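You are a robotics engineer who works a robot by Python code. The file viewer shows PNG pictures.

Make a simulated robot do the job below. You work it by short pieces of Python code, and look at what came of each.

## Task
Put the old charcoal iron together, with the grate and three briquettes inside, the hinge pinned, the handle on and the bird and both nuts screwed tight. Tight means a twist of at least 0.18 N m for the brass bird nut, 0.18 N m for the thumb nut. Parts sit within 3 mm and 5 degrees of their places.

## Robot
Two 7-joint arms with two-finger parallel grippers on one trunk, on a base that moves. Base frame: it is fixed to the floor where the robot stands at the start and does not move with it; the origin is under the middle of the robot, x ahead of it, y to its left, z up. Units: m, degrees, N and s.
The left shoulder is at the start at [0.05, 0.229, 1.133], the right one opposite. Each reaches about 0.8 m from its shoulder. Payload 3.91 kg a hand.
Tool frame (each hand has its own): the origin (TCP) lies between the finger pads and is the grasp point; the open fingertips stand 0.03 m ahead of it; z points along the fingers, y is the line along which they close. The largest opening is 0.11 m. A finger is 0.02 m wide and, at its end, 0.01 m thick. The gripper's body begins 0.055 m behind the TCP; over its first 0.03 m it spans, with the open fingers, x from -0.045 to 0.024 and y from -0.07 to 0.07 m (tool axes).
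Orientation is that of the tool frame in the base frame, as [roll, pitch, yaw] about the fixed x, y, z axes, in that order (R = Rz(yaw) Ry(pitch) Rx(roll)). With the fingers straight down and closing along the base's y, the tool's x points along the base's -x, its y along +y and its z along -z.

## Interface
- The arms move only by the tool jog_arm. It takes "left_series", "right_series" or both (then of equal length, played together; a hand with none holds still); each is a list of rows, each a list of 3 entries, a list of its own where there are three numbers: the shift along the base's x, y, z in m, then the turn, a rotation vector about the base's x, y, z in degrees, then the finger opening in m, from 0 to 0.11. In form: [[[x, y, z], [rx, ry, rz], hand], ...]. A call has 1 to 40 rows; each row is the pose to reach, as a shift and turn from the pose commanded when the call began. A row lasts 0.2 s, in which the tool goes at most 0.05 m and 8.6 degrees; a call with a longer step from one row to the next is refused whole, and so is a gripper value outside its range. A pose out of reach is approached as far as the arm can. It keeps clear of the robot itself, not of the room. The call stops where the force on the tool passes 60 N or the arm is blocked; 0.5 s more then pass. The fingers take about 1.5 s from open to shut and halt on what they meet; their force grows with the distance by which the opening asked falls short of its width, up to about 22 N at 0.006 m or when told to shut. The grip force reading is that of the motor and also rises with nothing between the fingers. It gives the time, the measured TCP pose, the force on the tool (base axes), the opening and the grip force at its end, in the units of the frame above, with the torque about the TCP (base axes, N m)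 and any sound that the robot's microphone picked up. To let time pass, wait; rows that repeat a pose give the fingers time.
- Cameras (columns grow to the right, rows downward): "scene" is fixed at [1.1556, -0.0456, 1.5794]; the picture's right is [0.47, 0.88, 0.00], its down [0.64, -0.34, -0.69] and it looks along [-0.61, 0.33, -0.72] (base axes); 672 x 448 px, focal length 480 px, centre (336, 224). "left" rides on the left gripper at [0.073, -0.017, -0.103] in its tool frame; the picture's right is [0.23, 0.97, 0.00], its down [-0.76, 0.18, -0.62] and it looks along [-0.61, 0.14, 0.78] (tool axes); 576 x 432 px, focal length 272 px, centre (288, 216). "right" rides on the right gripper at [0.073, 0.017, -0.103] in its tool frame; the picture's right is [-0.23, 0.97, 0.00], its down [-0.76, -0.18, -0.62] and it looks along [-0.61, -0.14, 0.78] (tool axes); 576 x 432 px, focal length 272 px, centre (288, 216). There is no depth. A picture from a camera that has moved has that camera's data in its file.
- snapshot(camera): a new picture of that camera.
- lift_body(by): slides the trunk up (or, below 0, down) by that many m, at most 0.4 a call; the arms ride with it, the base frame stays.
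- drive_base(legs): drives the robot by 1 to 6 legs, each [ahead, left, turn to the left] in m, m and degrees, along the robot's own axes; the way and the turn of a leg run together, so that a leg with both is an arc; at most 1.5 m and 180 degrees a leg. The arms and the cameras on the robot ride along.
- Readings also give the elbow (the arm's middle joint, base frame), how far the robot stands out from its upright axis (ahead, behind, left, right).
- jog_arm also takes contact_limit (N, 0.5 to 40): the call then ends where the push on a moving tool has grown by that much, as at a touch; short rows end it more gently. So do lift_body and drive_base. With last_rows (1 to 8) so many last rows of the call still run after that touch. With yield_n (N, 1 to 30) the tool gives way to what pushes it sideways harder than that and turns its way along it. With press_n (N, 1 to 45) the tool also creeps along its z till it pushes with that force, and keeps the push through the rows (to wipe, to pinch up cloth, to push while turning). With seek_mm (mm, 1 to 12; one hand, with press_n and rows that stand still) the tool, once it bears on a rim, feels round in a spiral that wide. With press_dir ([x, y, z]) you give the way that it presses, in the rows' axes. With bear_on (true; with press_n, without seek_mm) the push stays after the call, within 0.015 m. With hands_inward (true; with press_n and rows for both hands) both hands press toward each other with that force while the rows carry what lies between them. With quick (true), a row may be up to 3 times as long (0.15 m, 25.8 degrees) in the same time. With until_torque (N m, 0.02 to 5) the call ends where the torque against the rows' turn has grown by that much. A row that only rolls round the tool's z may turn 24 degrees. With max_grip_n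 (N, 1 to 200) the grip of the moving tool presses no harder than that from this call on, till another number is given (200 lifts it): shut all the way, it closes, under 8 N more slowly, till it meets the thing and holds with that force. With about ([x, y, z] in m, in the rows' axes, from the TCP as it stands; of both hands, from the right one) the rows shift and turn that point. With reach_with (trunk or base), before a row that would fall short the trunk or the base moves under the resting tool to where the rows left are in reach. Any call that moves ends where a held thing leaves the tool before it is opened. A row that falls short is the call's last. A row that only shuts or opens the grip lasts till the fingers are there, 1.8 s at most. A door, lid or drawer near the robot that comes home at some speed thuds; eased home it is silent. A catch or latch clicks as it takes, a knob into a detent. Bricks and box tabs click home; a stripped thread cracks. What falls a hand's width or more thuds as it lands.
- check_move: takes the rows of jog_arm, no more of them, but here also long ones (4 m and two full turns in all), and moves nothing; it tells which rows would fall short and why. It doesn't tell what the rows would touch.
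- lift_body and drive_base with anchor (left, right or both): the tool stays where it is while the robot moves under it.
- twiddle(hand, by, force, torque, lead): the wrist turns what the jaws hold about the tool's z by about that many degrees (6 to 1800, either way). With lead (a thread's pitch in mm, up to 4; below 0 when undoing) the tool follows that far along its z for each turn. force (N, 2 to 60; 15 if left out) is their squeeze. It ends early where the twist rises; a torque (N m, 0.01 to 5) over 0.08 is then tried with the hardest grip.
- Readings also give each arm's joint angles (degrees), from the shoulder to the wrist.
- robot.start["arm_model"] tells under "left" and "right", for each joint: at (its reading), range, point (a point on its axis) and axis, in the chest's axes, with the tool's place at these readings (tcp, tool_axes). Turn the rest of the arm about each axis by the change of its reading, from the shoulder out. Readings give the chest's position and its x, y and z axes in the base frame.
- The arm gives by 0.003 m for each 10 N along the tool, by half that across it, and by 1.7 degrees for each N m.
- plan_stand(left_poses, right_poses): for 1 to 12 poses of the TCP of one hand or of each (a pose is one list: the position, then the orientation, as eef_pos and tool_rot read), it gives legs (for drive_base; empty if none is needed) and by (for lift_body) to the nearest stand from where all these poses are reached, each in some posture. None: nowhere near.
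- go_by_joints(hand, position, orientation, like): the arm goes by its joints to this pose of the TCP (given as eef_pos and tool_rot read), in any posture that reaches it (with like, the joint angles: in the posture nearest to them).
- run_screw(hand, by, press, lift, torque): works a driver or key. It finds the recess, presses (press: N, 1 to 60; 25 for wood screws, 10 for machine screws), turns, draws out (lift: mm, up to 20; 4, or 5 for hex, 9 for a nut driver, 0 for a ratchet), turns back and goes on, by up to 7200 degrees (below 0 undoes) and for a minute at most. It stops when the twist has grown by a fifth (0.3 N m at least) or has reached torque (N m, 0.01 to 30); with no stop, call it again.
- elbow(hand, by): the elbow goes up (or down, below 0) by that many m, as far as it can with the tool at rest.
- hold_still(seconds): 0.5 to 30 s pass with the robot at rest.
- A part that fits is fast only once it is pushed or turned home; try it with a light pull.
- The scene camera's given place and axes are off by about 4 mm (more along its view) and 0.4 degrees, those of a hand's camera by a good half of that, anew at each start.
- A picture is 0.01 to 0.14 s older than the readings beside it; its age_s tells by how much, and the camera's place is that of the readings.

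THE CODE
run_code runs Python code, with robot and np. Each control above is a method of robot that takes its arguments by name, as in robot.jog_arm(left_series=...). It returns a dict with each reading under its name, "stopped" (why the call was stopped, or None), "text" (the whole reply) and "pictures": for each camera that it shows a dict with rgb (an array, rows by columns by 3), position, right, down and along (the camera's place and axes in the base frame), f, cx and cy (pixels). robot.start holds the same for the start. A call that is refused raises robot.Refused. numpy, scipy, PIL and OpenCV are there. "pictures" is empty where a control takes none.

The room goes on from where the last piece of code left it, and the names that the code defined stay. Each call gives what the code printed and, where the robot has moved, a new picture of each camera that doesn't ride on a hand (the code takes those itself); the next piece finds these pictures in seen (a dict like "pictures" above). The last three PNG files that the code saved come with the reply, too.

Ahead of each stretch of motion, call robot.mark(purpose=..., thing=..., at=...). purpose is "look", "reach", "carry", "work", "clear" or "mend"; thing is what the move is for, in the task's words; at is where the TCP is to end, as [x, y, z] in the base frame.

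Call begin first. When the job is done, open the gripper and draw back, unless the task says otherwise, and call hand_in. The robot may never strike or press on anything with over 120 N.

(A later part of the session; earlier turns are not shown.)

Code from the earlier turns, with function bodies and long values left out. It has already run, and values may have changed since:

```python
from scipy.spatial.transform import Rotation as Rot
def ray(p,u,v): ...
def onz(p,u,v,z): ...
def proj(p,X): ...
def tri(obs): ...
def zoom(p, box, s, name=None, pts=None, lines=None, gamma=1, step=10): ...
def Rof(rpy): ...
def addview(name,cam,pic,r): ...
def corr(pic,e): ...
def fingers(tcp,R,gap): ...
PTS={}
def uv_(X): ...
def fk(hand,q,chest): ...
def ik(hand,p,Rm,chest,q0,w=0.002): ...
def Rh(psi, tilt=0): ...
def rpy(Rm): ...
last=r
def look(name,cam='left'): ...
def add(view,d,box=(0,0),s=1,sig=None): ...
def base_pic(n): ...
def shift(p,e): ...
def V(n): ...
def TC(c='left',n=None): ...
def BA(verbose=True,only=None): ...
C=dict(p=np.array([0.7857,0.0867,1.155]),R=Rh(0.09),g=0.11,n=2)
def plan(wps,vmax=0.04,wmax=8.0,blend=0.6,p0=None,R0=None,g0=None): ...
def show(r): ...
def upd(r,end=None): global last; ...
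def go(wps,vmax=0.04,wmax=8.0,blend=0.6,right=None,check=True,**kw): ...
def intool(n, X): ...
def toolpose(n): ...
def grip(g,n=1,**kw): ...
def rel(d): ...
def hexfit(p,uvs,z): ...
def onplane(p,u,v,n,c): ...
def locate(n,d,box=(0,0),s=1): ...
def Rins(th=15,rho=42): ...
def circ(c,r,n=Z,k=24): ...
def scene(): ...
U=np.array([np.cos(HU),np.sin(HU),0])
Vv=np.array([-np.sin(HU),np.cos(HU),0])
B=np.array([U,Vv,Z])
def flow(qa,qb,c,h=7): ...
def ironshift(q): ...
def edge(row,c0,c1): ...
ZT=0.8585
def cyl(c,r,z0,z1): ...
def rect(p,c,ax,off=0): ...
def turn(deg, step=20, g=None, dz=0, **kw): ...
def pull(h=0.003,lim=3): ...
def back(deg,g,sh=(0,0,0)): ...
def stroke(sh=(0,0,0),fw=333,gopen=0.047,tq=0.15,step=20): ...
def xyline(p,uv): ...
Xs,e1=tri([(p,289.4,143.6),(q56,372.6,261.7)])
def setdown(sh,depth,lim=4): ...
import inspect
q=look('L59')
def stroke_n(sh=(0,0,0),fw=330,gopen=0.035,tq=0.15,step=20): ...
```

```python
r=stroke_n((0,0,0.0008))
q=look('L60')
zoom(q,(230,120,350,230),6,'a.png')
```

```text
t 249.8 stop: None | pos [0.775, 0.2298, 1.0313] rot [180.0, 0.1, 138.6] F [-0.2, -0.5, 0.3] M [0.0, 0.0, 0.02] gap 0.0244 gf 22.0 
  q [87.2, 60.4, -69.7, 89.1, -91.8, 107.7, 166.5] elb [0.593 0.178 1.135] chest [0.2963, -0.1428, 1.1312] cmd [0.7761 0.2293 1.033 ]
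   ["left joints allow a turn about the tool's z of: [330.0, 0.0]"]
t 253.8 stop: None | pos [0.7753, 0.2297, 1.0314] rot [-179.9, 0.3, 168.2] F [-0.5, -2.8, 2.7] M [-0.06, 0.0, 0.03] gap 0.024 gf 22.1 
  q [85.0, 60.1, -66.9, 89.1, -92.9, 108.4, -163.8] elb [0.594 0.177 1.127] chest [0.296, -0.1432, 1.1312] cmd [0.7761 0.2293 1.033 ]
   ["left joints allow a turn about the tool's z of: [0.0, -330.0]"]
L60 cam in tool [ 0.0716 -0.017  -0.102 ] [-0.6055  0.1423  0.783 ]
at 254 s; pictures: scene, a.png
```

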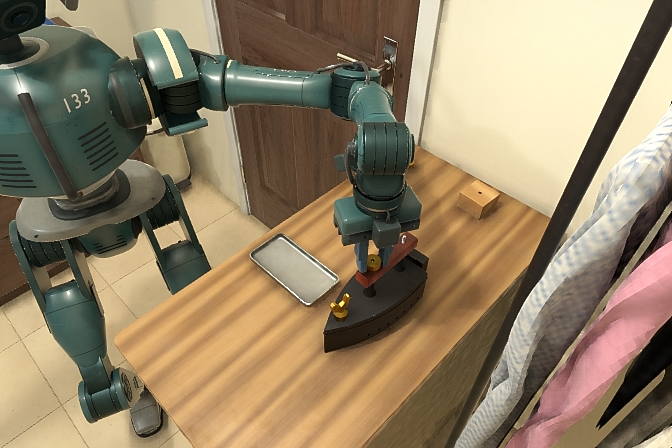

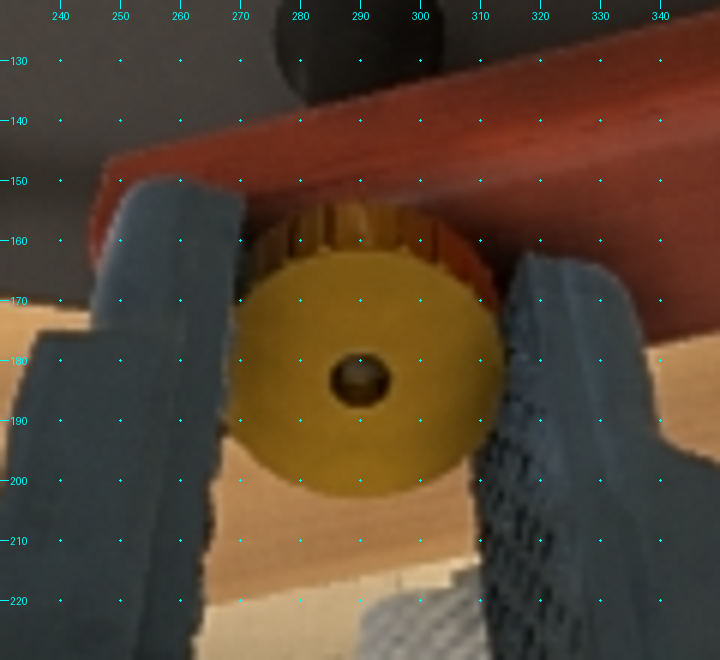

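```python
r=stroke_n((0,-0.0003,0.0008))
```

```text
t 258.4 stop: None | pos [0.7754, 0.2297, 1.0297] rot [179.7, 0.2, 138.3] F [0.6, 0.8, 0.4] M [0.07, -0.04, 0.0] gap 0.0246 gf 22.1 
  q [87.3, 60.6, -70.0, 89.3, -91.7, 107.4, 166.4] elb [0.592 0.183 1.128] chest [0.2953, -0.1431, 1.1307] cmd [0.7759 0.2292 1.0328]
   ["left joints allow a turn about the tool's z of: [330.0, 0.0]"]
t 262.6 stop: None | pos [0.7759, 0.2299, 1.0292] rot [-179.9, 0.0, 167.8] F [0.2, -0.1, 3.8] M [0.0, 0.02, -0.01] gap 0.0248 gf 21.3 
  q [85.1, 60.0, -67.0, 89.0, -92.7, 108.6, -164.3] elb [0.593 0.177 1.124] chest [0.295, -0.1433, 1.1307] cmd [0.7759 0.2292 1.0328]
   ["left joints allow a turn about the tool's z of: [0.0, -330.0]"]
at 263 s; pictures: scene
```

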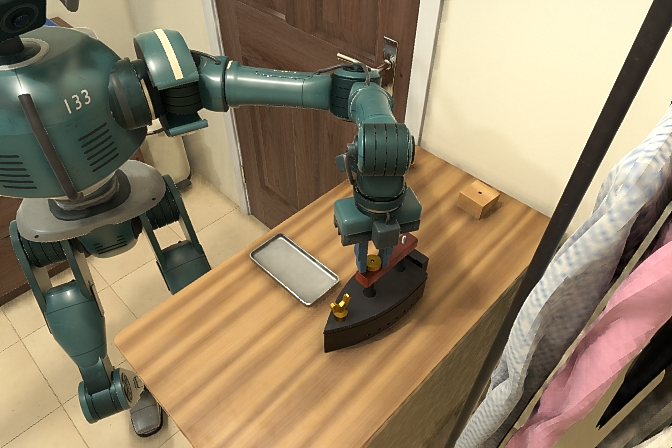

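```python
r=stroke_n((0,0,0.0025),step=16)
q=look('L61')
zoom(q,(230,120,350,230),6,'a.png')
```

```text
!! off by [-0.0003  0.001  -0.0056]
t 267.5 stop: None | pos [0.7756, 0.2302, 1.0297] rot [-179.9, 0.2, 138.4] F [-1.0, -0.4, -0.3] M [-0.01, -0.01, 0.0] gap 0.0228 gf 21.5 
  q [85.7, 60.2, -67.7, 89.0, -92.4, 108.3, 166.5] elb [0.595 0.174 1.126] chest [0.2952, -0.1432, 1.1305] cmd [0.7759 0.2292 1.0353]
   ["left joints allow a turn about the tool's z of: [330.0, 0.0]"]
t 271.6 stop: stopped in row 18 (left hand): the torque grew by the amount asked; the commanded pose is now the measured one | pos [0.7766, 0.2287, 1.0294] rot [-179.7, -0.1, -112.4] F [0.4, 0.4, 0.9] M [0.0, 0.03, -0.23] gap 0.023 gf 21.7 
  q [84.4, 59.9, -65.9, 89.3, -93.2, 108.8, -84.3] elb [0.595 0.177 1.122] chest [0.2952, -0.1432, 1.1305] cmd [0.7766 0.2287 1.0294]
   ["left joints allow a turn about the tool's z of: [80.0, -250.0]", 'stopped in row 18 (left hand): the torque grew by the amount asked; the commanded pose is now the measured one']
L61 cam in tool [ 0.0729 -0.0167 -0.1032] [-0.6075  0.1399  0.7819]
at 272 s; pictures: scene, a.png
```

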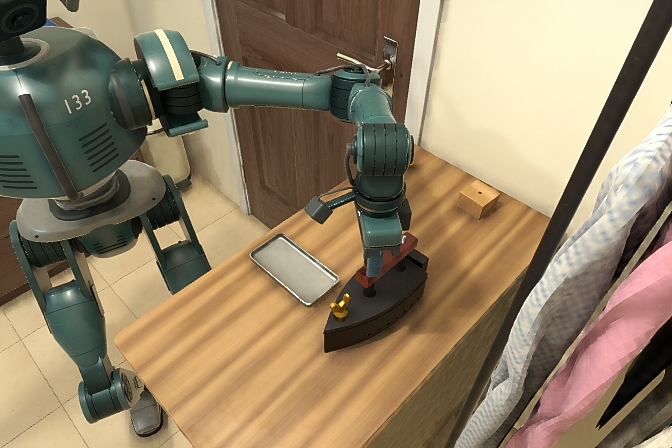

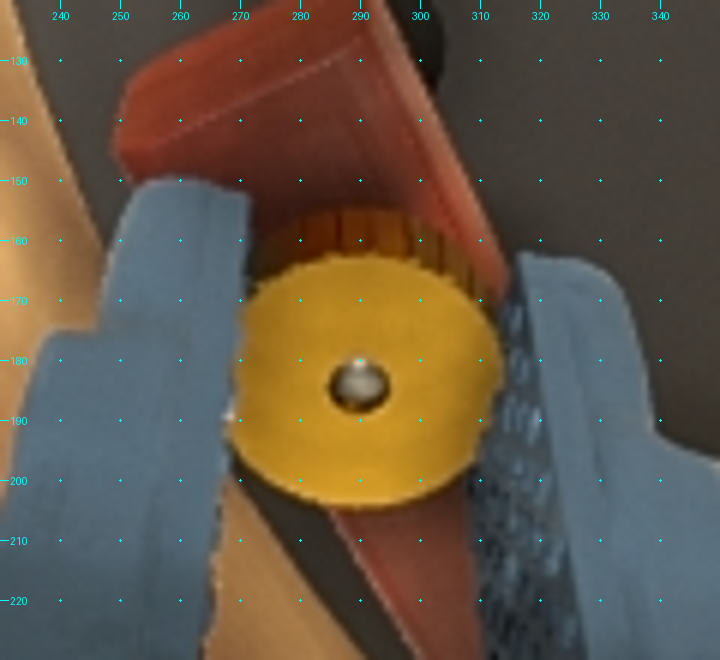

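```python
def lean(deg):
    rows=[[[0,0,0],[0,0,-deg/2],0.0],[[0,0,0],[0,0,-deg],0.0]]
    return upd(robot.jog_arm(left_series=rows),(C['p'],Rot.from_euler('z',-deg,degrees=True).as_matrix()@C['R'],0.0))
r=lean(2.0)
```

```text
t 272.2 stop: None | pos [0.7767, 0.2288, 1.0294] rot [-179.9, -0.2, -113.5] F [-1.0, -1.2, 1.1] M [-0.01, 0.02, 0.28] gap 0.023 gf 21.7 
  q [84.4, 59.9, -65.9, 89.1, -93.1, 108.9, -85.4] elb [0.597 0.175 1.121] chest [0.295, -0.1435, 1.1305] cmd [0.7766 0.2288 1.0294]
   ["left joints allow a turn about the tool's z of: [80.0, -250.0]"]
at 272 s; pictures: scene
```

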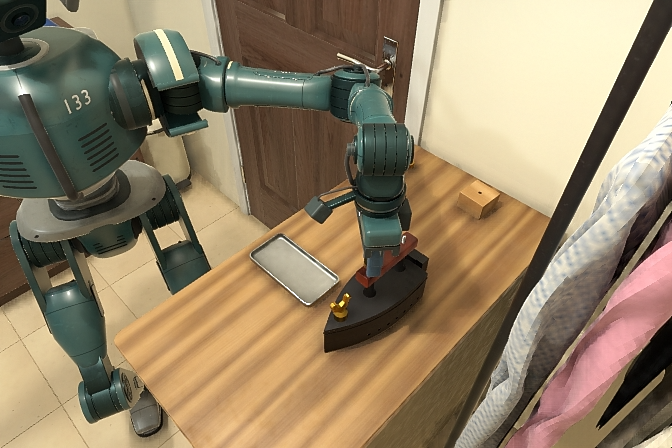

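```python
r=robot.hold_still(seconds=0.5);print(r['left_moment'],r['left_tool_rot'],r['left_force'])
print({k:np.round(v,4) for k,v in PTS.items()})
N1=PTS['nut1']
wps=[(C['p']+[0,0,0.05],C['R'],0.04),((0.62,0.38,1.09),Rh(90),0.04),((N1[0],N1[1],0.99),Rh(107),0.04),((N1[0],N1[1],0.925),Rh(107),0.04)]
go(wps,check='only')
```

```text
[-0.06, -0.02, 0.16] [-179.9, -0.2, -113.8] [-2.4, -0.8, 1.0]
{'b1': array([0.5759, 0.1438, 0.8968]), 'b2': array([0.6255, 0.1594, 0.897 ]), 'b3': array([0.6763, 0.1797, 0.8969]), 'g_rl': array([0.5842, 0.0241, 0.8675]), 'g_rr': array([ 0.6161, -0.0434,  0.8678]), 'g_fl': array([0.7213, 0.0702, 0.8684]), 'g_fr': array([0.7393, 0.0314, 0.8684]), 'sp1': array([ 0.6193, -0.0011,  0.8927]), 'lid_c1': array([0.513 , 0.2444, 0.8624]), 'lid_c2': array([0.5957, 0.2662, 0.8629]), 'lid_tip': array([0.502 , 0.4507, 0.8624]), 'lid_hole': array([0.5113, 0.4162, 0.8634]), 'st1': array([0.5477, 0.2789, 0.9421]), 'st2': array([0.5284, 0.3508, 0.9422]), 'nut1': array([0.469 , 0.5264, 0.8715]), 'pin': array([0.6498, 0.5782, 0.9306]), 'h1': array([0.7021, 0.4227, 0.8808]), 'h2': array([0.7682, 0.4583, 0.8807]), 'blk': array([0.6274, 0.5428, 0.8983]), 'tipbot': array([0.8064, 0.1338, 0.8599]), 'body_c1': array([0.7052, 0.313 , 0.9247]), 'lug1_a': array([0.7131, 0.3356, 0.94  ]), 'lug1_b': array([0.7254, 0.339 , 0.9408]), 'i1': array([0.7111, 0.3095, 0.9245]), 'i2': array([0.7837, 0.3319, 0.9249]), 'lug1_d': array([0.7186, 0.3183, 0.9402]), 'lug1_c': array([0.7306, 0.3223, 0.9404]), 'lug2_d': array([0.7608, 0.332 , 0.9397]), 'lug2_a': array([0.7557, 0.3494, 0.9394]), 'lug2_b': array([0.7679, 0.3527, 0.9405]), 'lug2_c': array([0.7729, 0.3353, 0.9407]), 'hole1': array([0.7154, 0.3271, 0.9329]), 'f1': array([0.7701, 0.1754, 0.9255]), 'f2': array([0.8125, 0.1888, 0.9249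]), 'tip': array([0.8069, 0.1323, 0.9246]), 'stb': array([0.796 , 0.1664, 0.9267]), 'stt': array([0.796 , 0.1666, 0.941 ]), 'nut2': array([0.8771, 0.1764, 0.8724]), 'sp3': array([0.6934, 0.0339, 0.8923]), 'sp2': array([0.6564, 0.0163, 0.9048]), 'sb3': array([0.6936, 0.0332, 0.8707]), 'sb2': array([0.6568, 0.0157, 0.871 ]), 'sb1': array([ 0.6212, -0.002 ,  0.874 ]), 'hole2': array([0.7576, 0.3397, 0.9337]), 'll_a': array([0.5688, 0.2578, 0.8747]), 'll_b': array([0.5729, 0.2405, 0.8742]), 'll_c': array([0.5455, 0.2333, 0.8747]), 'll_d': array([0.5409, 0.251 , 0.8746]), 'll_h': array([0.571 , 0.2494, 0.8678]), 'sc2': array([0.5292, 0.351 , 0.9093]), 'sc1': array([0.5479, 0.2784, 0.908 ]), 'pinh': array([0.65  , 0.5777, 0.8991]), 'C2': array([0.7895, 0.3386, 0.9288]), 'hc': array([0.7952, 0.2119, 0.9955]), 'RS': array([0.7545, 0.3021, 1.0081]), 'fl': array([0.7679, 0.2233, 0.9288])}
16 left hand would fall short: row 8, 9, 10, 11, 12, 13, 14, 15, 16 (row 8: joint 1, 6 at its end (1 is at the shoulder); short by 0.03 m and 3.0 degrees; another posture of the arm reaches the last pose; with reach_with the robot looks for a place from which the rows are in reach)
at 273 s; pictures: scene
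```

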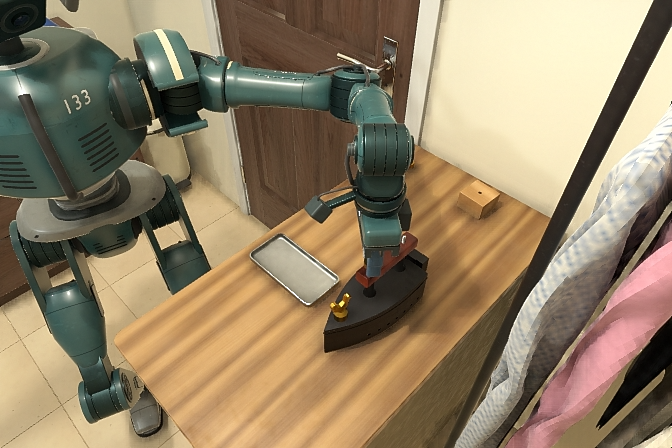

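```python
qa=look('L62')
r=turn(16,2.0,until_torque=0.2)
qb=look('L63')
zoom(qa,(250,140,330,215),8,'a.png',gamma=0.6,step=100)
zoom(qb,(250,140,330,215),8,'b.png',gamma=0.6,step=100)
```

```text
L62 cam in tool [ 0.073  -0.0166 -0.1022] [-0.607   0.138   0.7826]
t 275.1 stop: stopped in row 5 (left hand): the torque grew by the amount asked; the commanded pose is now the measured one | pos [0.7767, 0.2289, 1.0294] rot [-179.9, -0.3, -121.5] F [0.9, 0.8, 0.8] M [0.07, -0.04, -0.08] gap 0.023 gf 21.6 
  q [84.4, 59.8, -65.9, 89.1, -93.1, 109.0, -93.3] elb [0.597 0.175 1.121] chest [0.2952, -0.1432, 1.1305] cmd [0.7767 0.2289 1.0294]
   ["left joints allow a turn about the tool's z of: [70.0, -260.0]", 'stopped in row 5 (left hand): the torque grew by the amount asked; the commanded pose is now the measured one']
L63 cam in tool [ 0.0729 -0.0163 -0.102 ] [-0.6091  0.1411  0.7805]
at 275 s; pictures: scene, a.png, b.png
```

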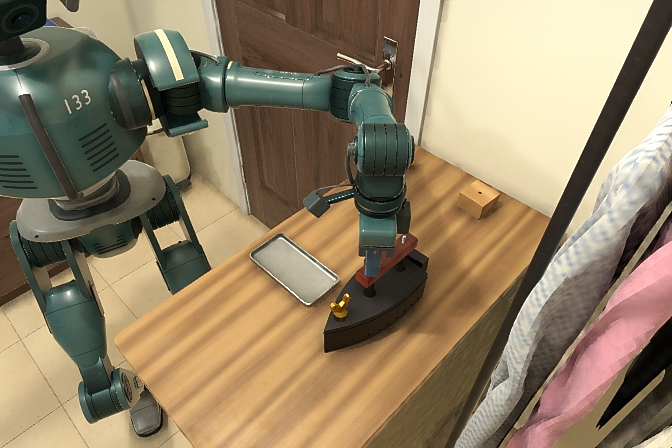

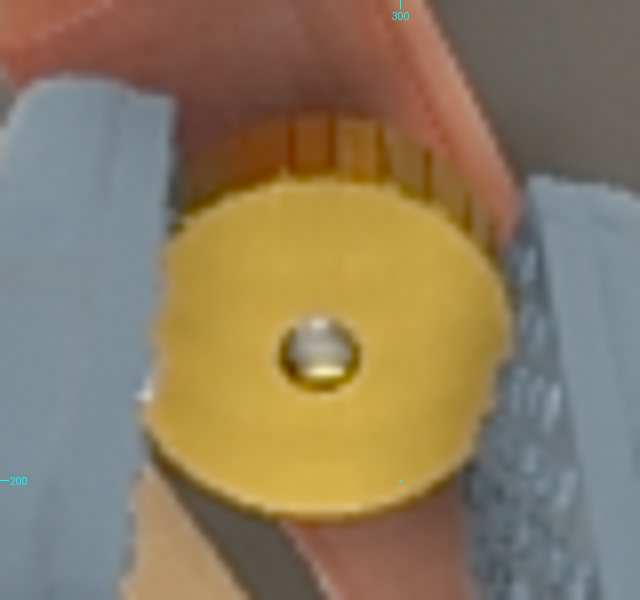

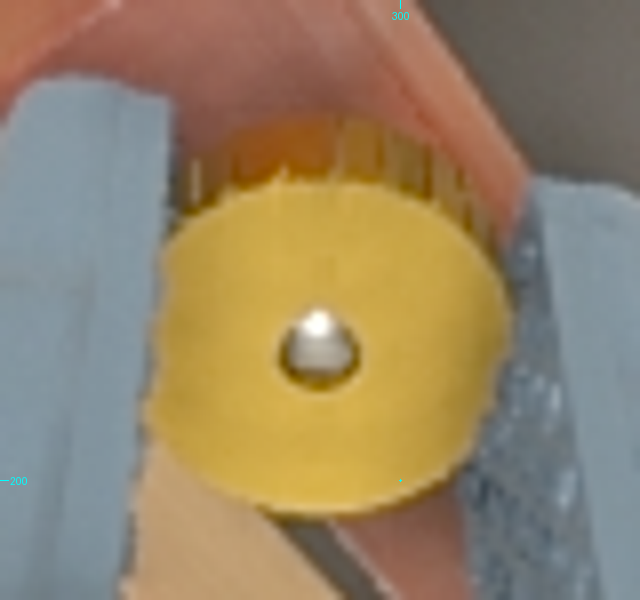

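```python
r=lean(2.0)
r=robot.hold_still(seconds=0.5);print(r['left_moment'],r['left_tool_rot'],r['left_force'])
r=robot.hold_still(seconds=1.0);print(r['left_moment'],r['left_tool_rot'],r['left_force'])
```

```text
t 275.9 stop: None | pos [0.7767, 0.2289, 1.0294] rot [-179.8, -0.2, -122.3] F [-0.3, 0.4, 0.1] M [0.1, 0.02, 0.29] gap 0.023 gf 21.8 
  q [87.6, 60.5, -70.6, 89.0, -91.3, 107.2, -94.2] elb [0.596 0.179 1.13 ] chest [0.2952, -0.1432, 1.1305] cmd [0.7767 0.2289 1.0294]
   ["left joints allow a turn about the tool's z of: [70.0, -260.0]"]
[-0.03, 0.03, 0.25] [-179.8, -0.2, -122.5] [-0.2, -0.7, 0.6]
[0.13, 0.1, 0.12] [-179.8, -0.2, -122.7] [-0.4, 0.2, -0.7]
at 277 s; pictures: scene
```

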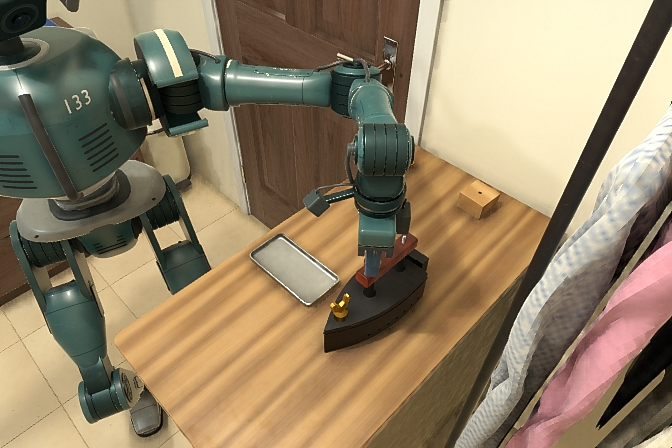

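```python
print([(j['range']) for j in robot.start['arm_model']['left']['joints']] if 'joints' in robot.start['arm_model']['left'] else robot.start['arm_model']['left'])
print(r['text'])
for zmid in (1.04,1.0):
  for psi in (107,):
    wps=[(C['p']+[0,0,0.03],C['R'],0.04),((0.70,0.27,1.06),Rh(70),0.04),((0.60,0.40,zmid),Rh(90),0.04),((N1[0],N1[1],0.96),Rh(psi),0.04),((N1[0],N1[1],0.925),Rh(psi),0.04)]
    go(wps,check='only')
```

```text
{'at': [107.82, 39.22, -77.57, 81.24, -78.87, 115.16, -133.91], 'range': [[-66.0, 170.0], [-23.0, 147.0], [-147.0, 147.0], [2.0, 144.0], [-164.0, 164.0], [-115.0, 115.0], [-172.0, 172.0]], 'point': [[0.05, 0.1646, 0.0], [0.05, 0.229, 0.0], [0.1186, 0.2878, 0.022], [0.2891, 0.4099, 0.0814], [0.3624, 0.3621, 0.1257], [0.4906, 0.2292, 0.2125], [0.4905, 0.2292, 0.1575]], 'axis': [[0.0, -1.0, 0.0], [-0.306, 0.0, 0.952], [-0.7376, -0.6322, -0.2371], [0.4284, -0.1668, -0.8881], [-0.6282, 0.6514, -0.4254], [0.7199, 0.694, -0.0004], [0.0001, 0.0004, 1.0]], 'slides': [False, False, False, False, False, False, False], 'tcp': [0.4905, 0.2292, 0.0225], 'tool_axes': [[-1.0, -0.0007, 0.0001], [-0.0007, 1.0, -0.0004], [-0.0001, -0.0004, -1.0]]}
t: 277.4
left_eef_pos: [0.7767, 0.2289, 1.0294]
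left_tool_rot: [-179.8, -0.2, -122.7]
left_force: [-0.4, 0.2, -0.7]
left_mean force: [0.03, -0.1, 0.15]
left_moment: [0.13, 0.1, 0.12]
left_finger_gap: 0.023
left_gripper_force: 21.7
left_joint angles: [87.6, 60.5, -70.6, 89.1, -91.3, 107.2, -94.5]
left_elbow: [0.5159, 0.3479, 1.1295]
right_eef_pos: [0.6303, -0.3618, 1.1741]
right_tool_rot: [180.0, 0.1, -179.9]
right_force: [-0.2, 0.2, -1.0]
right_mean force: [-0.02, 0.18, -0.31]
right_moment: [-0.03, -0.01, 0.01]
right_finger_gap: 0.11
right_gripper_force: 0.1
right_joint angles: [127.3, 54.0, -87.5, 113.5, -55.4, 109.8, -113.8]
right_elbow: [0.5023, -0.6086, 1.2528]
trunk travel left (down, up): [-0.351, 0.152]
robot x, y, heading: [0.293, -0.141, 0.1]
stands out: [0.542, 0.295, 0.555, 0.53]
chest position: [0.2952, -0.1432, 1.1305]
chest axes: [[1.0, 0.0015, 0.0], [-0.0015, 1.0, 0.0], [0.0, 0.0, 1.0]]
15 every row is in reach
15 every row is in reach
at 277 s; pictures: scene
```

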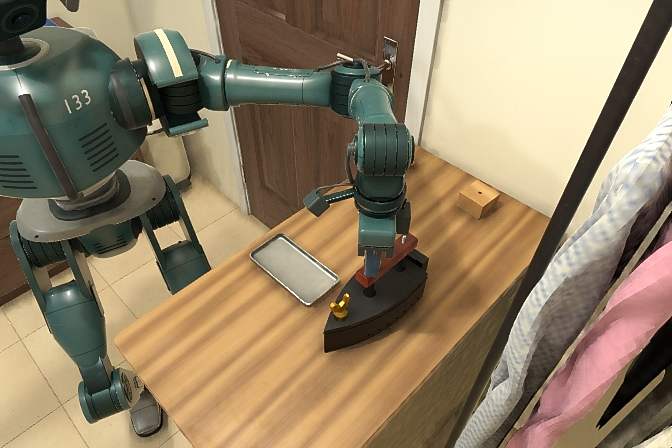

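```python
s=scene()
print(U,Vv,B)
def ray(p,u,v):
    d=np.array(p['along'])+np.array(p['right'])*(u-p['cx'])/p['f']+np.array(p['down'])*(v-p['cy'])/p['f'];return d
for px in [(388,66),(378,64),(340,52)]:
    d=ray(s,*px)
    for vv in (0.39,0.45,0.48):
        t=(vv-(s['position']-B)@Vv)/(d@Vv);X=s['position']+t*d;print(px,vv,X.round(3),((X-B)@U).round(3))
print('nut',(N1-B)@U,(N1-B)@Vv,proj(s,N1))
zoom(s,(300,0,500,200),4,'a.png',pts=[N1])
```

```text
[0.953979   0.29987341 0.        ] [-0.29987341  0.953979    0.        ] [[ 0.953979    0.29987341  0.        ]
 [-0.29987341  0.953979    0.        ]
 [ 0.          0.          1.        ]]
(388, 66) 0.39 [0.358 1.247 1.06 ] [-0.284  0.716  0.716]
(388, 66) 0.45 [0.297 1.291 1.02 ] [-0.33  0.67  0.67]
(388, 66) 0.48 [0.266 1.313 1.   ] [-0.352  0.648  0.648]
(378, 64) 0.39 [0.332 1.228 1.054] [-0.315  0.685  0.685]
(378, 64) 0.45 [0.268 1.271 1.014] [-0.363  0.637  0.637]
(378, 64) 0.48 [0.236 1.293 0.993] [-0.387  0.613  0.613]
(340, 52) 0.39 [0.221 1.149 1.041] [-0.445  0.555  0.555]
(340, 52) 0.45 [0.149 1.189 1.   ] [-0.502  0.498  0.498]
(340, 52) 0.48 [0.113 1.209 0.979] [-0.53  0.47  0.47]
nut [-0.39470499  0.60529501  0.60529501] [ 0.36153518 -0.63846482  0.36153518] [408.66618268 161.73457003]
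at 277 s; pictures: a.png
```

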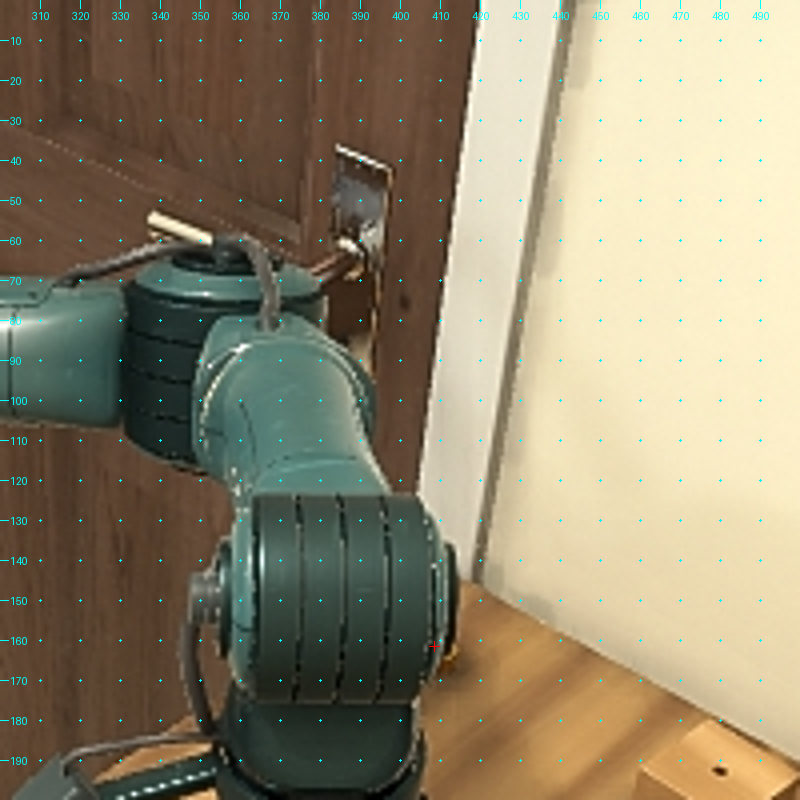

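```python
for px in [(388,64),(378,69),(338,53)]:
    d=ray(s,*px)
    for vv in (0.39,0.45,0.48):
        t=(vv-s['position']@Vv)/(d@Vv);X=s['position']+t*d;print(px,vv,X.round(3),'u',(X@U).round(3))
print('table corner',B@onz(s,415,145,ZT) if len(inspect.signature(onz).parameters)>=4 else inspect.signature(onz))
```

```text
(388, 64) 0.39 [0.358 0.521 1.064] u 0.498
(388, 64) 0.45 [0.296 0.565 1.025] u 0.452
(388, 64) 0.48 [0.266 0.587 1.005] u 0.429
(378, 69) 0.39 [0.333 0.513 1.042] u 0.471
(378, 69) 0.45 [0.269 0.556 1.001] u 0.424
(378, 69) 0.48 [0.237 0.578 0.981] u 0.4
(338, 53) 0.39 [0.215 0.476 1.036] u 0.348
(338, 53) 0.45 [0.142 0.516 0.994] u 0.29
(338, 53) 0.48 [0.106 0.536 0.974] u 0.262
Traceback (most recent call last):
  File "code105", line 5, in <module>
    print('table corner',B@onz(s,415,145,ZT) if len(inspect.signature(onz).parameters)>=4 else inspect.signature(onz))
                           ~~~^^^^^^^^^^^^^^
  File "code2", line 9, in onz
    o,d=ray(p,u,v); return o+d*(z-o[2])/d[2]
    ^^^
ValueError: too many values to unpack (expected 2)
at 277 s; pictures: none, as the robot has not moved
```

```python
def ray(p,u,v):
    d=np.array(p['along'])+np.array(p['right'])*(u-p['cx'])/p['f']+np.array(p['down'])*(v-p['cy'])/p['f']
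    return np.array(p['position']),d/np.linalg.norm(d)
robot.mark(purpose="clear",thing="thumb nut",at=[0.7767,0.2289,1.06])
grip(0.04)
robot.mark(purpose="reach",thing="second thumb nut",at=[float(N1[0]),float(N1[1]),0.8925])
wps=[(C['p']+[0,0,0.032],C['R'],0.04),((0.70,0.27,1.062),Rh(68),0.04),((0.60,0.40,1.02),Rh(88),0.04),((N1[0],N1[1],0.965),Rh(107),0.04),((N1[0],N1[1],0.93),Rh(107),0.04)]
r=go(wps)
print(r['text'].split('left_elbow')[1][:40])
q=look('L64')
zoom(q,(200,100,380,260),5,'a.png',pts=[N1])
zoom(q,(0,0,576,432),1.5,'b.png',step=1000)
```

```text
t 278.2 stop: None | pos [0.7767, 0.2289, 1.0294] rot [-179.8, -0.2, -123.2] F [0.1, 0.4, -0.2] M [0.01, 0.01, 0.0] gap 0.0399 gf 0.0 
  q [87.6, 60.4, -70.6, 89.1, -91.3, 107.2, -95.0] elb [0.596 0.179 1.13 ] chest [0.2952, -0.1432, 1.1305] cmd [0.7767 0.2289 1.0294]
   ["left joints allow a turn about the tool's z of: [70.0, -260.0]", 'left_mean force: [0.24, -0.32, -0.39]']
t 281.6 stop: None | pos [0.4675, 0.5275, 0.9302] rot [-180.0, -0.2, -72.6] F [-0.8, 0.3, -0.3] M [0.03, 0.02, 0.07] gap 0.0399 gf 0.0 
  q [85.5, 118.7, -90.3, 90.3, -87.6, 85.8, -101.1] elb [0.314 0.288 1.14 ] chest [0.2953, -0.1431, 1.131] cmd [0.4686 0.5267 0.93  ]
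   ["left joints allow a turn about the tool's z of: [70.0, -270.0]"]
: [0.2146, 0.3683, 1.1399]
right_eef_pos
L64 cam in tool [ 0.0729 -0.0173 -0.1029] [-0.6065  0.1408  0.7826]
at 282 s; pictures: scene, a.png, b.png
```

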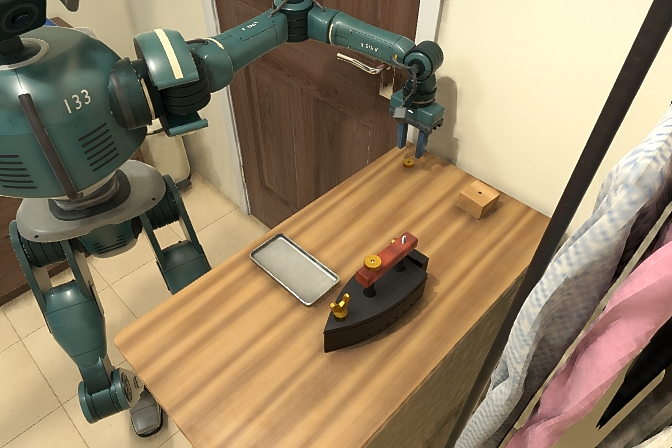

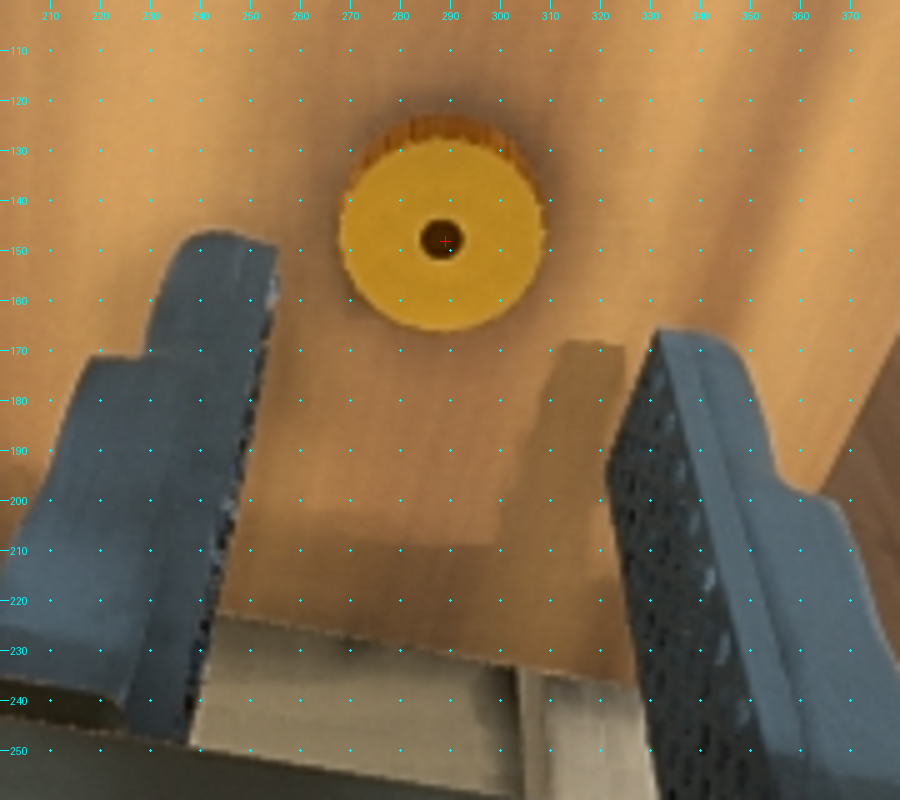

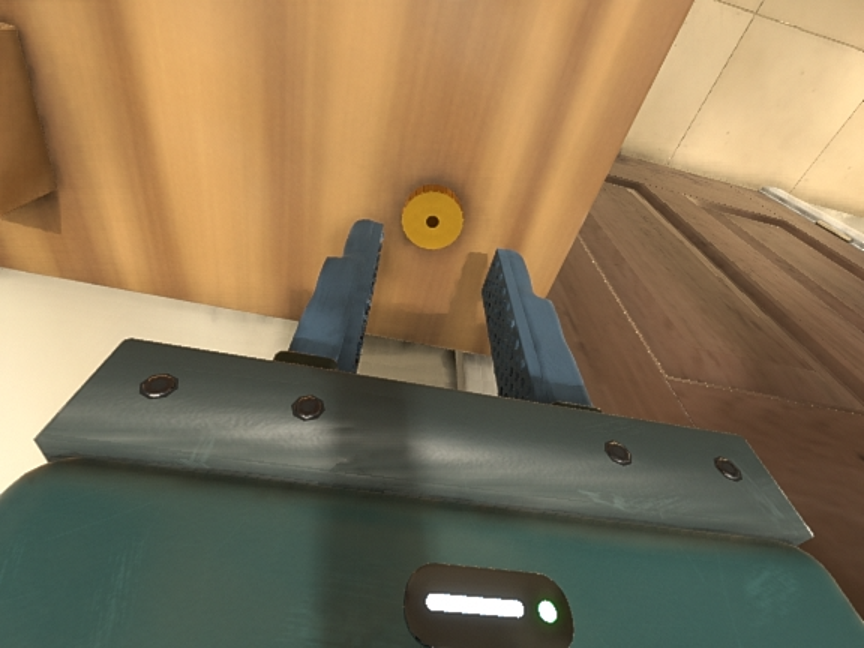

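```python
for z in (0.871,0.872,0.873):
    X=onz(q,288.3,147.8,z);print(X.round(4),intool('L64',X).round(4))
# diameter check
for z in (0.870,0.872,0.874):
    a=onz(q,267.6,146,z);b=onz(q,309.0,146,z);print(z,np.linalg.norm(a-b))
s=scene()
print(tri([(q,288.3,147.8),(s,408.7,161.7)]))
zoom(s,(385,135,440,180),16,'a.png',pts=[N1],step=5)
zoom(s,(350,220,430,290),12,'b.png',pts=[PTS['RS'],Xs+[0,0,0.002]],step=5)
print(ironshift(s))
```

```text
[0.4695 0.5266 0.871 ] [ 0.0012 -0.0013  0.0591]
[0.4697 0.5262 0.872 ] [ 0.0017 -0.0014  0.0581]
[0.47   0.5258 0.873 ] [ 0.0021 -0.0015  0.0571]
0.87 0.026392505709001663
0.872 0.02606988131186395
0.874 0.02574725691472633
(array([0.46974899, 0.5260166 , 0.87223692]), [array([ 0.1, -0.1]), array([ 0., -0.])])
tipbot [ 0.991 -1.2   -0.7  ] [-2.3 -0.5  0. ]
lug2_b [0.88 1.   1.5 ] [ 3.2 -1.5  0. ]
None
at 282 s; pictures: a.png, b.png
```

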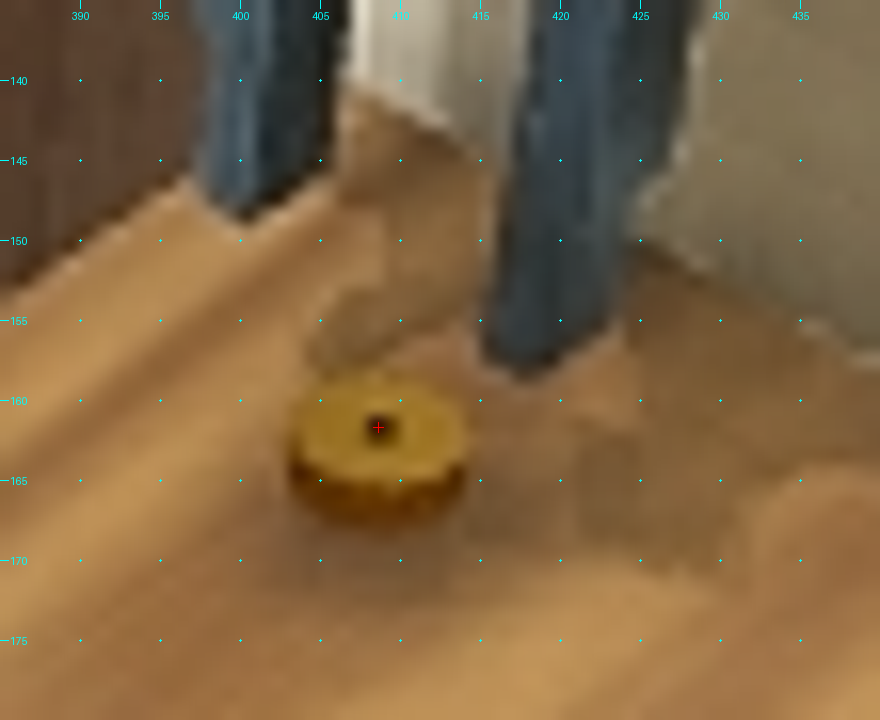

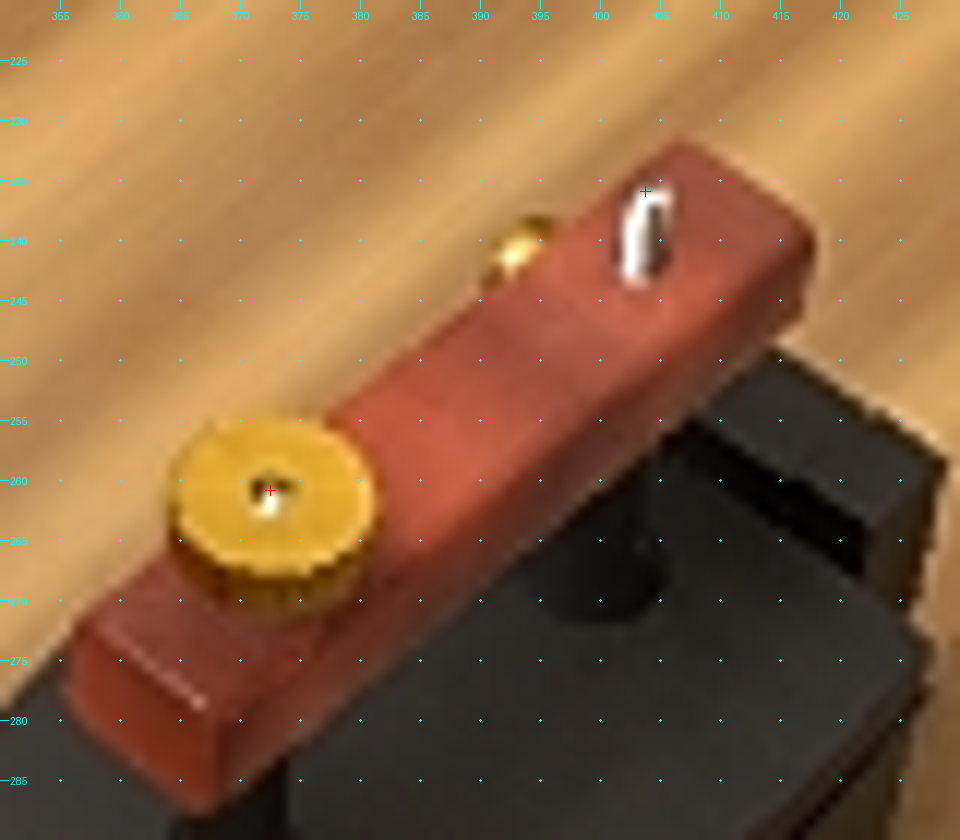

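```python
tgt=rel((0.0016,-0.0013,0.038));print(tgt)
robot.mark(purpose="reach",thing="second thumb nut",at=tgt.tolist())
r=go([(rel((0.0016,-0.0013,0.02)),None,0.04),(tgt,None,0.036)],vmax=0.014)
if not r['stopped'] and np.linalg.norm(r['left_force'])<4:
    r=grip(0.0,2)
q=look('L65')
t=TC()
zoom(q,(230,120,350,230),7,'a.png')
RS=PTS['RS']
wps=[(C['p']+[0,0,0.05],C['R'],0.0),((0.55,0.42,1.0),Rh(135),0.0),((0.66,0.34,1.065),Rh(220),0.0),((RS[0],RS[1],1.07),Rh(305),0.0),((RS[0],RS[1],1.058),Rh(310),0.0)]
go(wps,check='only')
```

```text
[0.47035395 0.52553163 0.89205   ]
t 282.9 stop: None | pos [0.4704, 0.5259, 0.892] rot [-179.8, 0.0, -72.5] F [1.2, -0.3, 0.0] M [-0.05, -0.01, 0.01] gap 0.0373 gf 0.1 
  q [86.8, 117.7, -97.4, 90.3, -88.5, 79.5, -100.4] elb [0.319 0.287 1.136] chest [0.2951, -0.1433, 1.131] cmd [0.4704 0.5256 0.892 ]
   ["left joints allow a turn about the tool's z of: [70.0, -270.0]"]
t 283.9 stop: None | pos [0.4706, 0.526, 0.8919] rot [-179.8, 0.0, -72.5] F [1.4, -0.3, 0.5] M [0.0, 0.01, -0.01] gap 0.023 gf 21.8 
  q [86.8, 117.7, -97.4, 90.2, -88.5, 79.5, -100.4] elb [0.319 0.287 1.136] chest [0.2952, -0.1432, 1.1309] cmd [0.4704 0.5257 0.892 ]
   ["left joints allow a turn about the tool's z of: [70.0, -270.0]", 'left_mean force: [-0.01, 0.06, 0.14]']
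L65 cam in tool [ 0.073  -0.016  -0.1031] [-0.6077  0.141   0.7815]
29 left hand would fall short: row 26, 27, 28, 29 (row 26: joint 7 at its end (1 is at the shoulder); short by 0.002 m and 57.0 degrees; another posture of the arm reaches the last pose; with reach_with the robot looks for a place from which the rows are in reach)
at 284 s; pictures: scene, a.png
```

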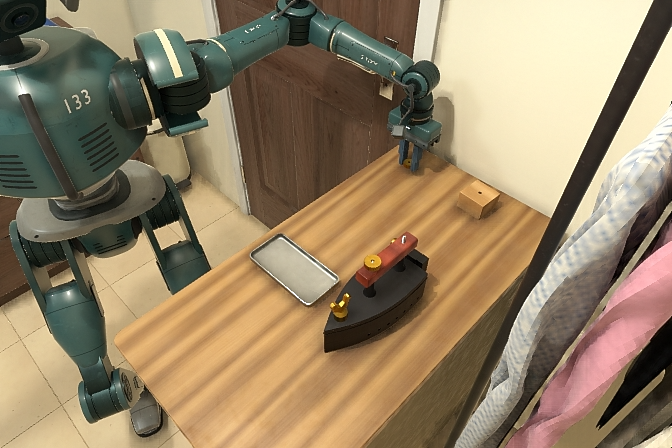

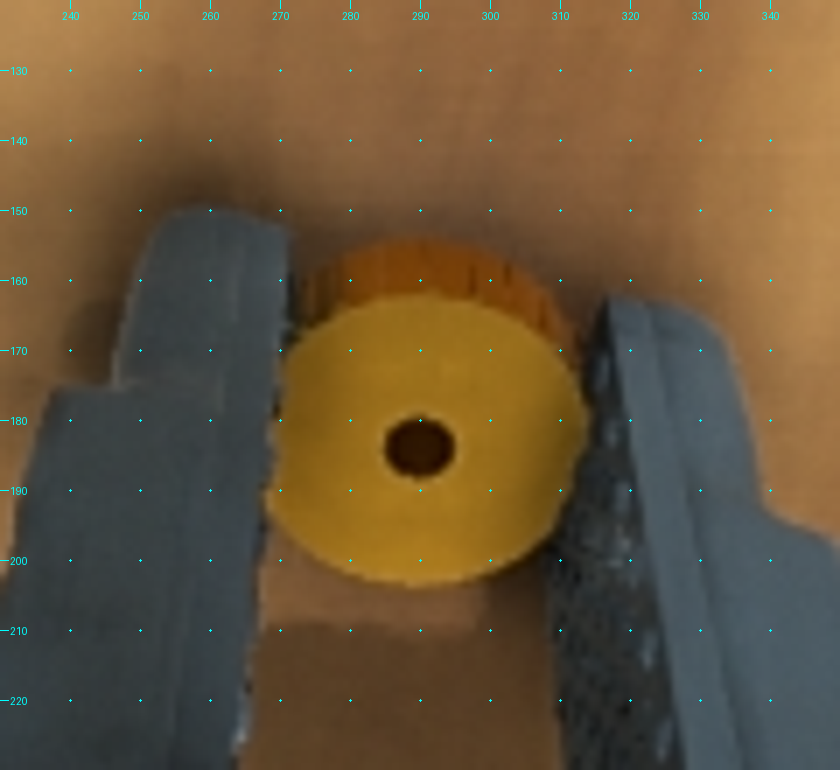

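```python
def cw(psi): return [(C['p']+[0,0,0.05],C['R'],0.0),((0.55,0.42,1.0),Rh(140),0.0),((0.66,0.34,1.06),Rh((140+psi)/2),0.0),((RS[0],RS[1],1.068),Rh(psi-5),0.0),((RS[0],RS[1],1.056),Rh(psi),0.0)]
for psi in (305,300,290,280,270,250):
    print(psi,end=' ');go(cw(psi),check='only')
```

```text
305 28 left hand would fall short: row 25, 26, 27, 28 (row 25: joint 7 at its end (1 is at the shoulder); short by 0.003 m and 62.0 degrees; another posture of the arm reaches the last pose; with reach_with the robot looks for a place from which the rows are in reach)
300 27 left hand would fall short: row 25, 26, 27 (row 25: joint 7 at its end (1 is at the shoulder); short by 0.002 m and 60.0 degrees; another posture of the arm reaches the last pose; with reach_with the robot looks for a place from which the rows are in reach)
290 26 left hand would fall short: row 26 (row 26: joint 7 at its end (1 is at the shoulder); short by 0.002 m and 60.0 degrees; another posture of the arm reaches the last pose; with reach_with the robot looks for a place from which the rows are in reach)
280 25 every row is in reach
270 24 every row is in reach
250 21 every row is in reach
at 284 s; pictures: scene
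```

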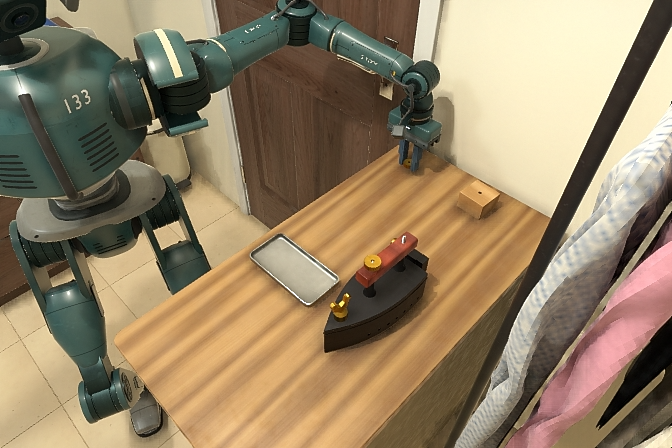

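```python
rows,end=plan(cw(318),0.04,8.3,0.6)
prev=np.zeros(3)
for rw in rows:
    v=np.array(rw[1]);a=np.linalg.norm(v)
    if np.linalg.norm(v-prev)>90: v=v/a*(a-360)
    rw[1]=v.tolist();prev=v
txt=robot.check_move(left_series=rows)['text'];print(len(rows),txt)
for rw in rows[::2]: print((C['p']+rw[0]).round(3),round(107+rw[1][2]))
if 'every row is in reach' in txt:
    robot.mark(purpose="carry",thing="second thumb nut",at=[float(RS[0]),float(RS[1]),1.04])
    r=upd(robot.jog_arm(left_series=rows),end)
    q=look('L66');s=scene()
    zoom(q,(230,100,350,220),7,'a.png',pts=[RS])
    zoom(s,(375,205,435,260),14,'b.png',pts=[RS],step=5)
```

```text
29 every row is in reach
[0.47  0.526 0.908] 107
[0.488 0.502 0.955] 114
[0.527 0.45  0.983] 131
[0.558 0.414 1.005] 147
[0.578 0.399 1.015] 163
[0.598 0.385 1.026] 179
[0.618 0.37  1.037] 195
[0.638 0.356 1.048] 211
[0.658 0.342 1.059] 228
[0.677 0.333 1.061] 244
[0.695 0.326 1.063] 260
[0.713 0.319 1.064] 276
[0.731 0.312 1.066] 292
[0.749 0.304 1.067] 308
[0.754 0.302 1.056] 318
t 290.1 stop: None | pos [0.756, 0.3014, 1.056] rot [-179.8, 0.1, 138.4] F [-1.3, 0.4, 0.0] M [0.03, 0.01, -0.02] gap 0.023 gf 22.2 
  q [88.7, 67.0, -67.1, 84.6, -92.4, 111.6, 155.3] elb [0.569 0.206 1.137] chest [0.2953, -0.1432, 1.1308] cmd [0.7547 0.302  1.056 ]
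   ["left joints allow a turn about the tool's z of: [320.0, -10.0]"]
L66 cam in tool [ 0.0738 -0.0163 -0.1017] [-0.6075  0.142   0.7815]
at 290 s; pictures: scene, a.png, b.png
```

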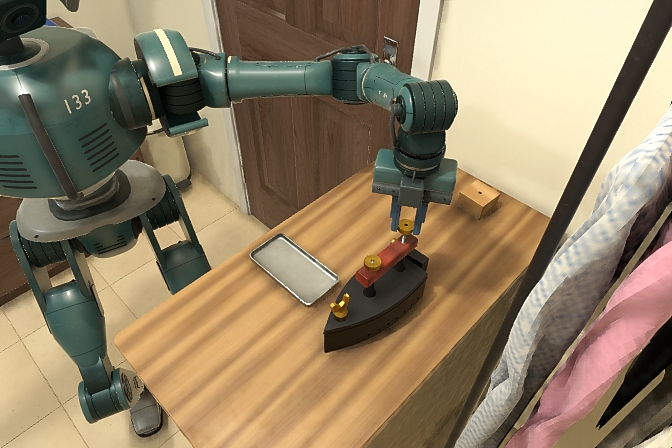

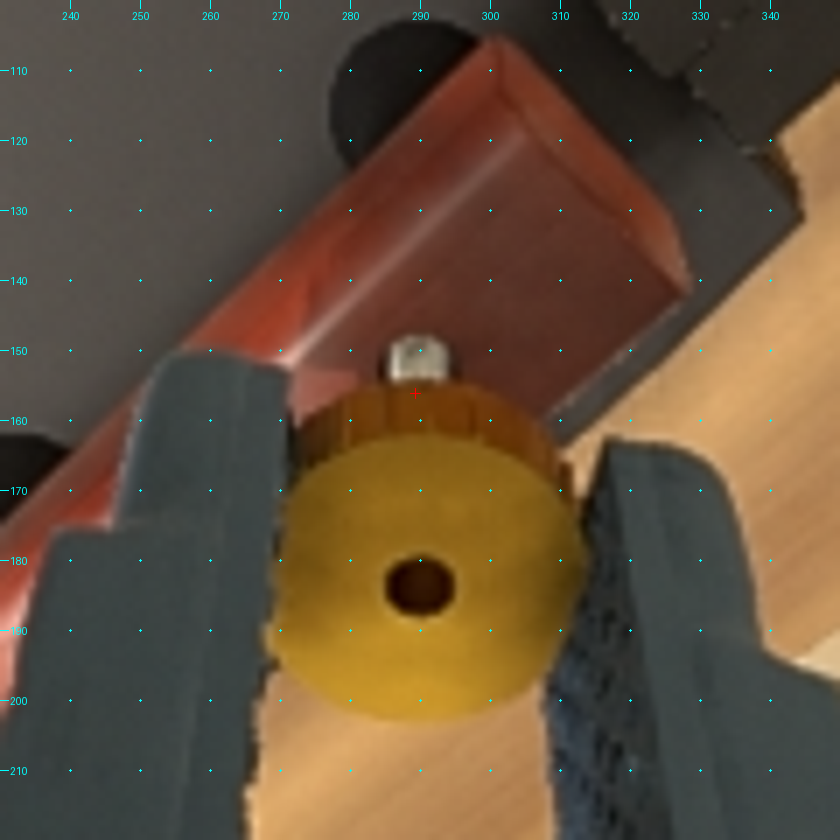

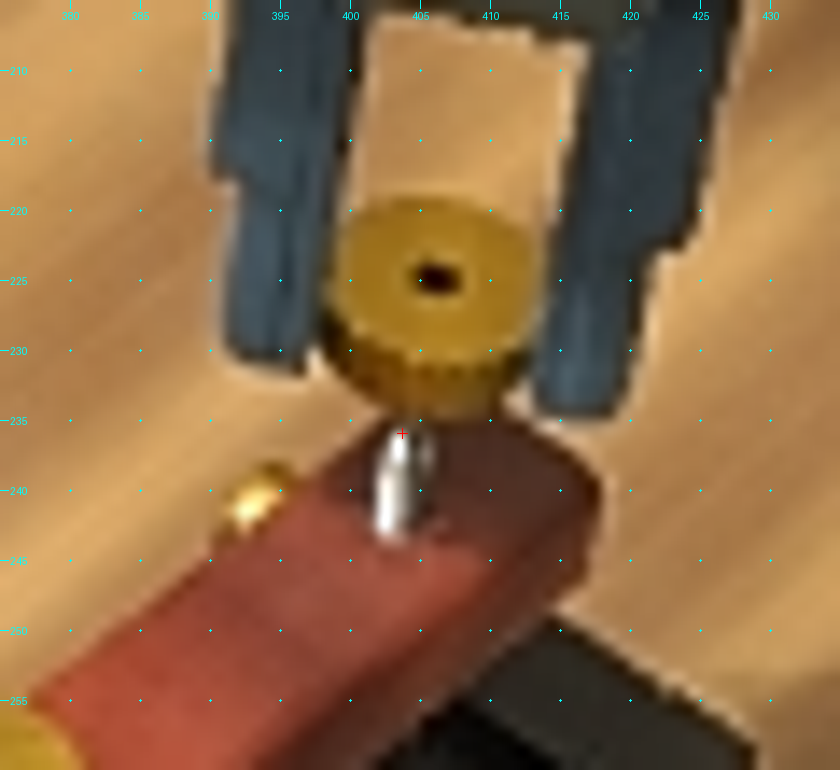

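```python
E=onz(q,289.8,147.6,0.9965);print('near edge',E.round(4),intool('L66',E).round(4))
t=TC();o,d=ray(t,290.0,183.6);nt=o+d*(0.020-o[2])/d[2];print('nut in tool',nt.round(4))
Nw,e=tri([(q,290.0,183.6),(s,406.0,224.8)]);print('nut world',Nw.round(4),e,intool('L66',Nw).round(4))
Sb,e=tri([(q,289.8,152.2),(s,403.4,242.3)]);print('stud base',Sb.round(4),e,intool('L66',Sb).round(4))
print('scene only: nut',onz(s,406.0,224.8,1.036).round(4),'stud top',onz(s,404.2,236.5,1.0081).round(4),'base',onz(s,403.4,242.3,0.9965).round(4))
zoom(q,(130,80,360,300),4,'a.png',pts=[Xs+[0,0,0.002],PTS['fl'],PTS['hc']])
```

```text
near edge [0.7545 0.3024 0.9965] [ 0.0017 -0.0005  0.0589]
nut in tool [-0.0009  0.0001  0.02  ]
nut world [0.7564 0.3015 1.036 ] [array([-0.2, -0. ]), array([0.1, 0. ])] [-0.0005 -0.0001  0.0194]
stud base [0.7573 0.301  0.9964] [array([0.1, 0. ]), array([-0., -0.])] [-0.0015  0.0003  0.0591]
scene only: nut [0.7563 0.3014 1.036 ] stud top [0.7557 0.3021 1.0081] base [0.7575 0.3009 0.9965]
at 290 s; pictures: a.png
```

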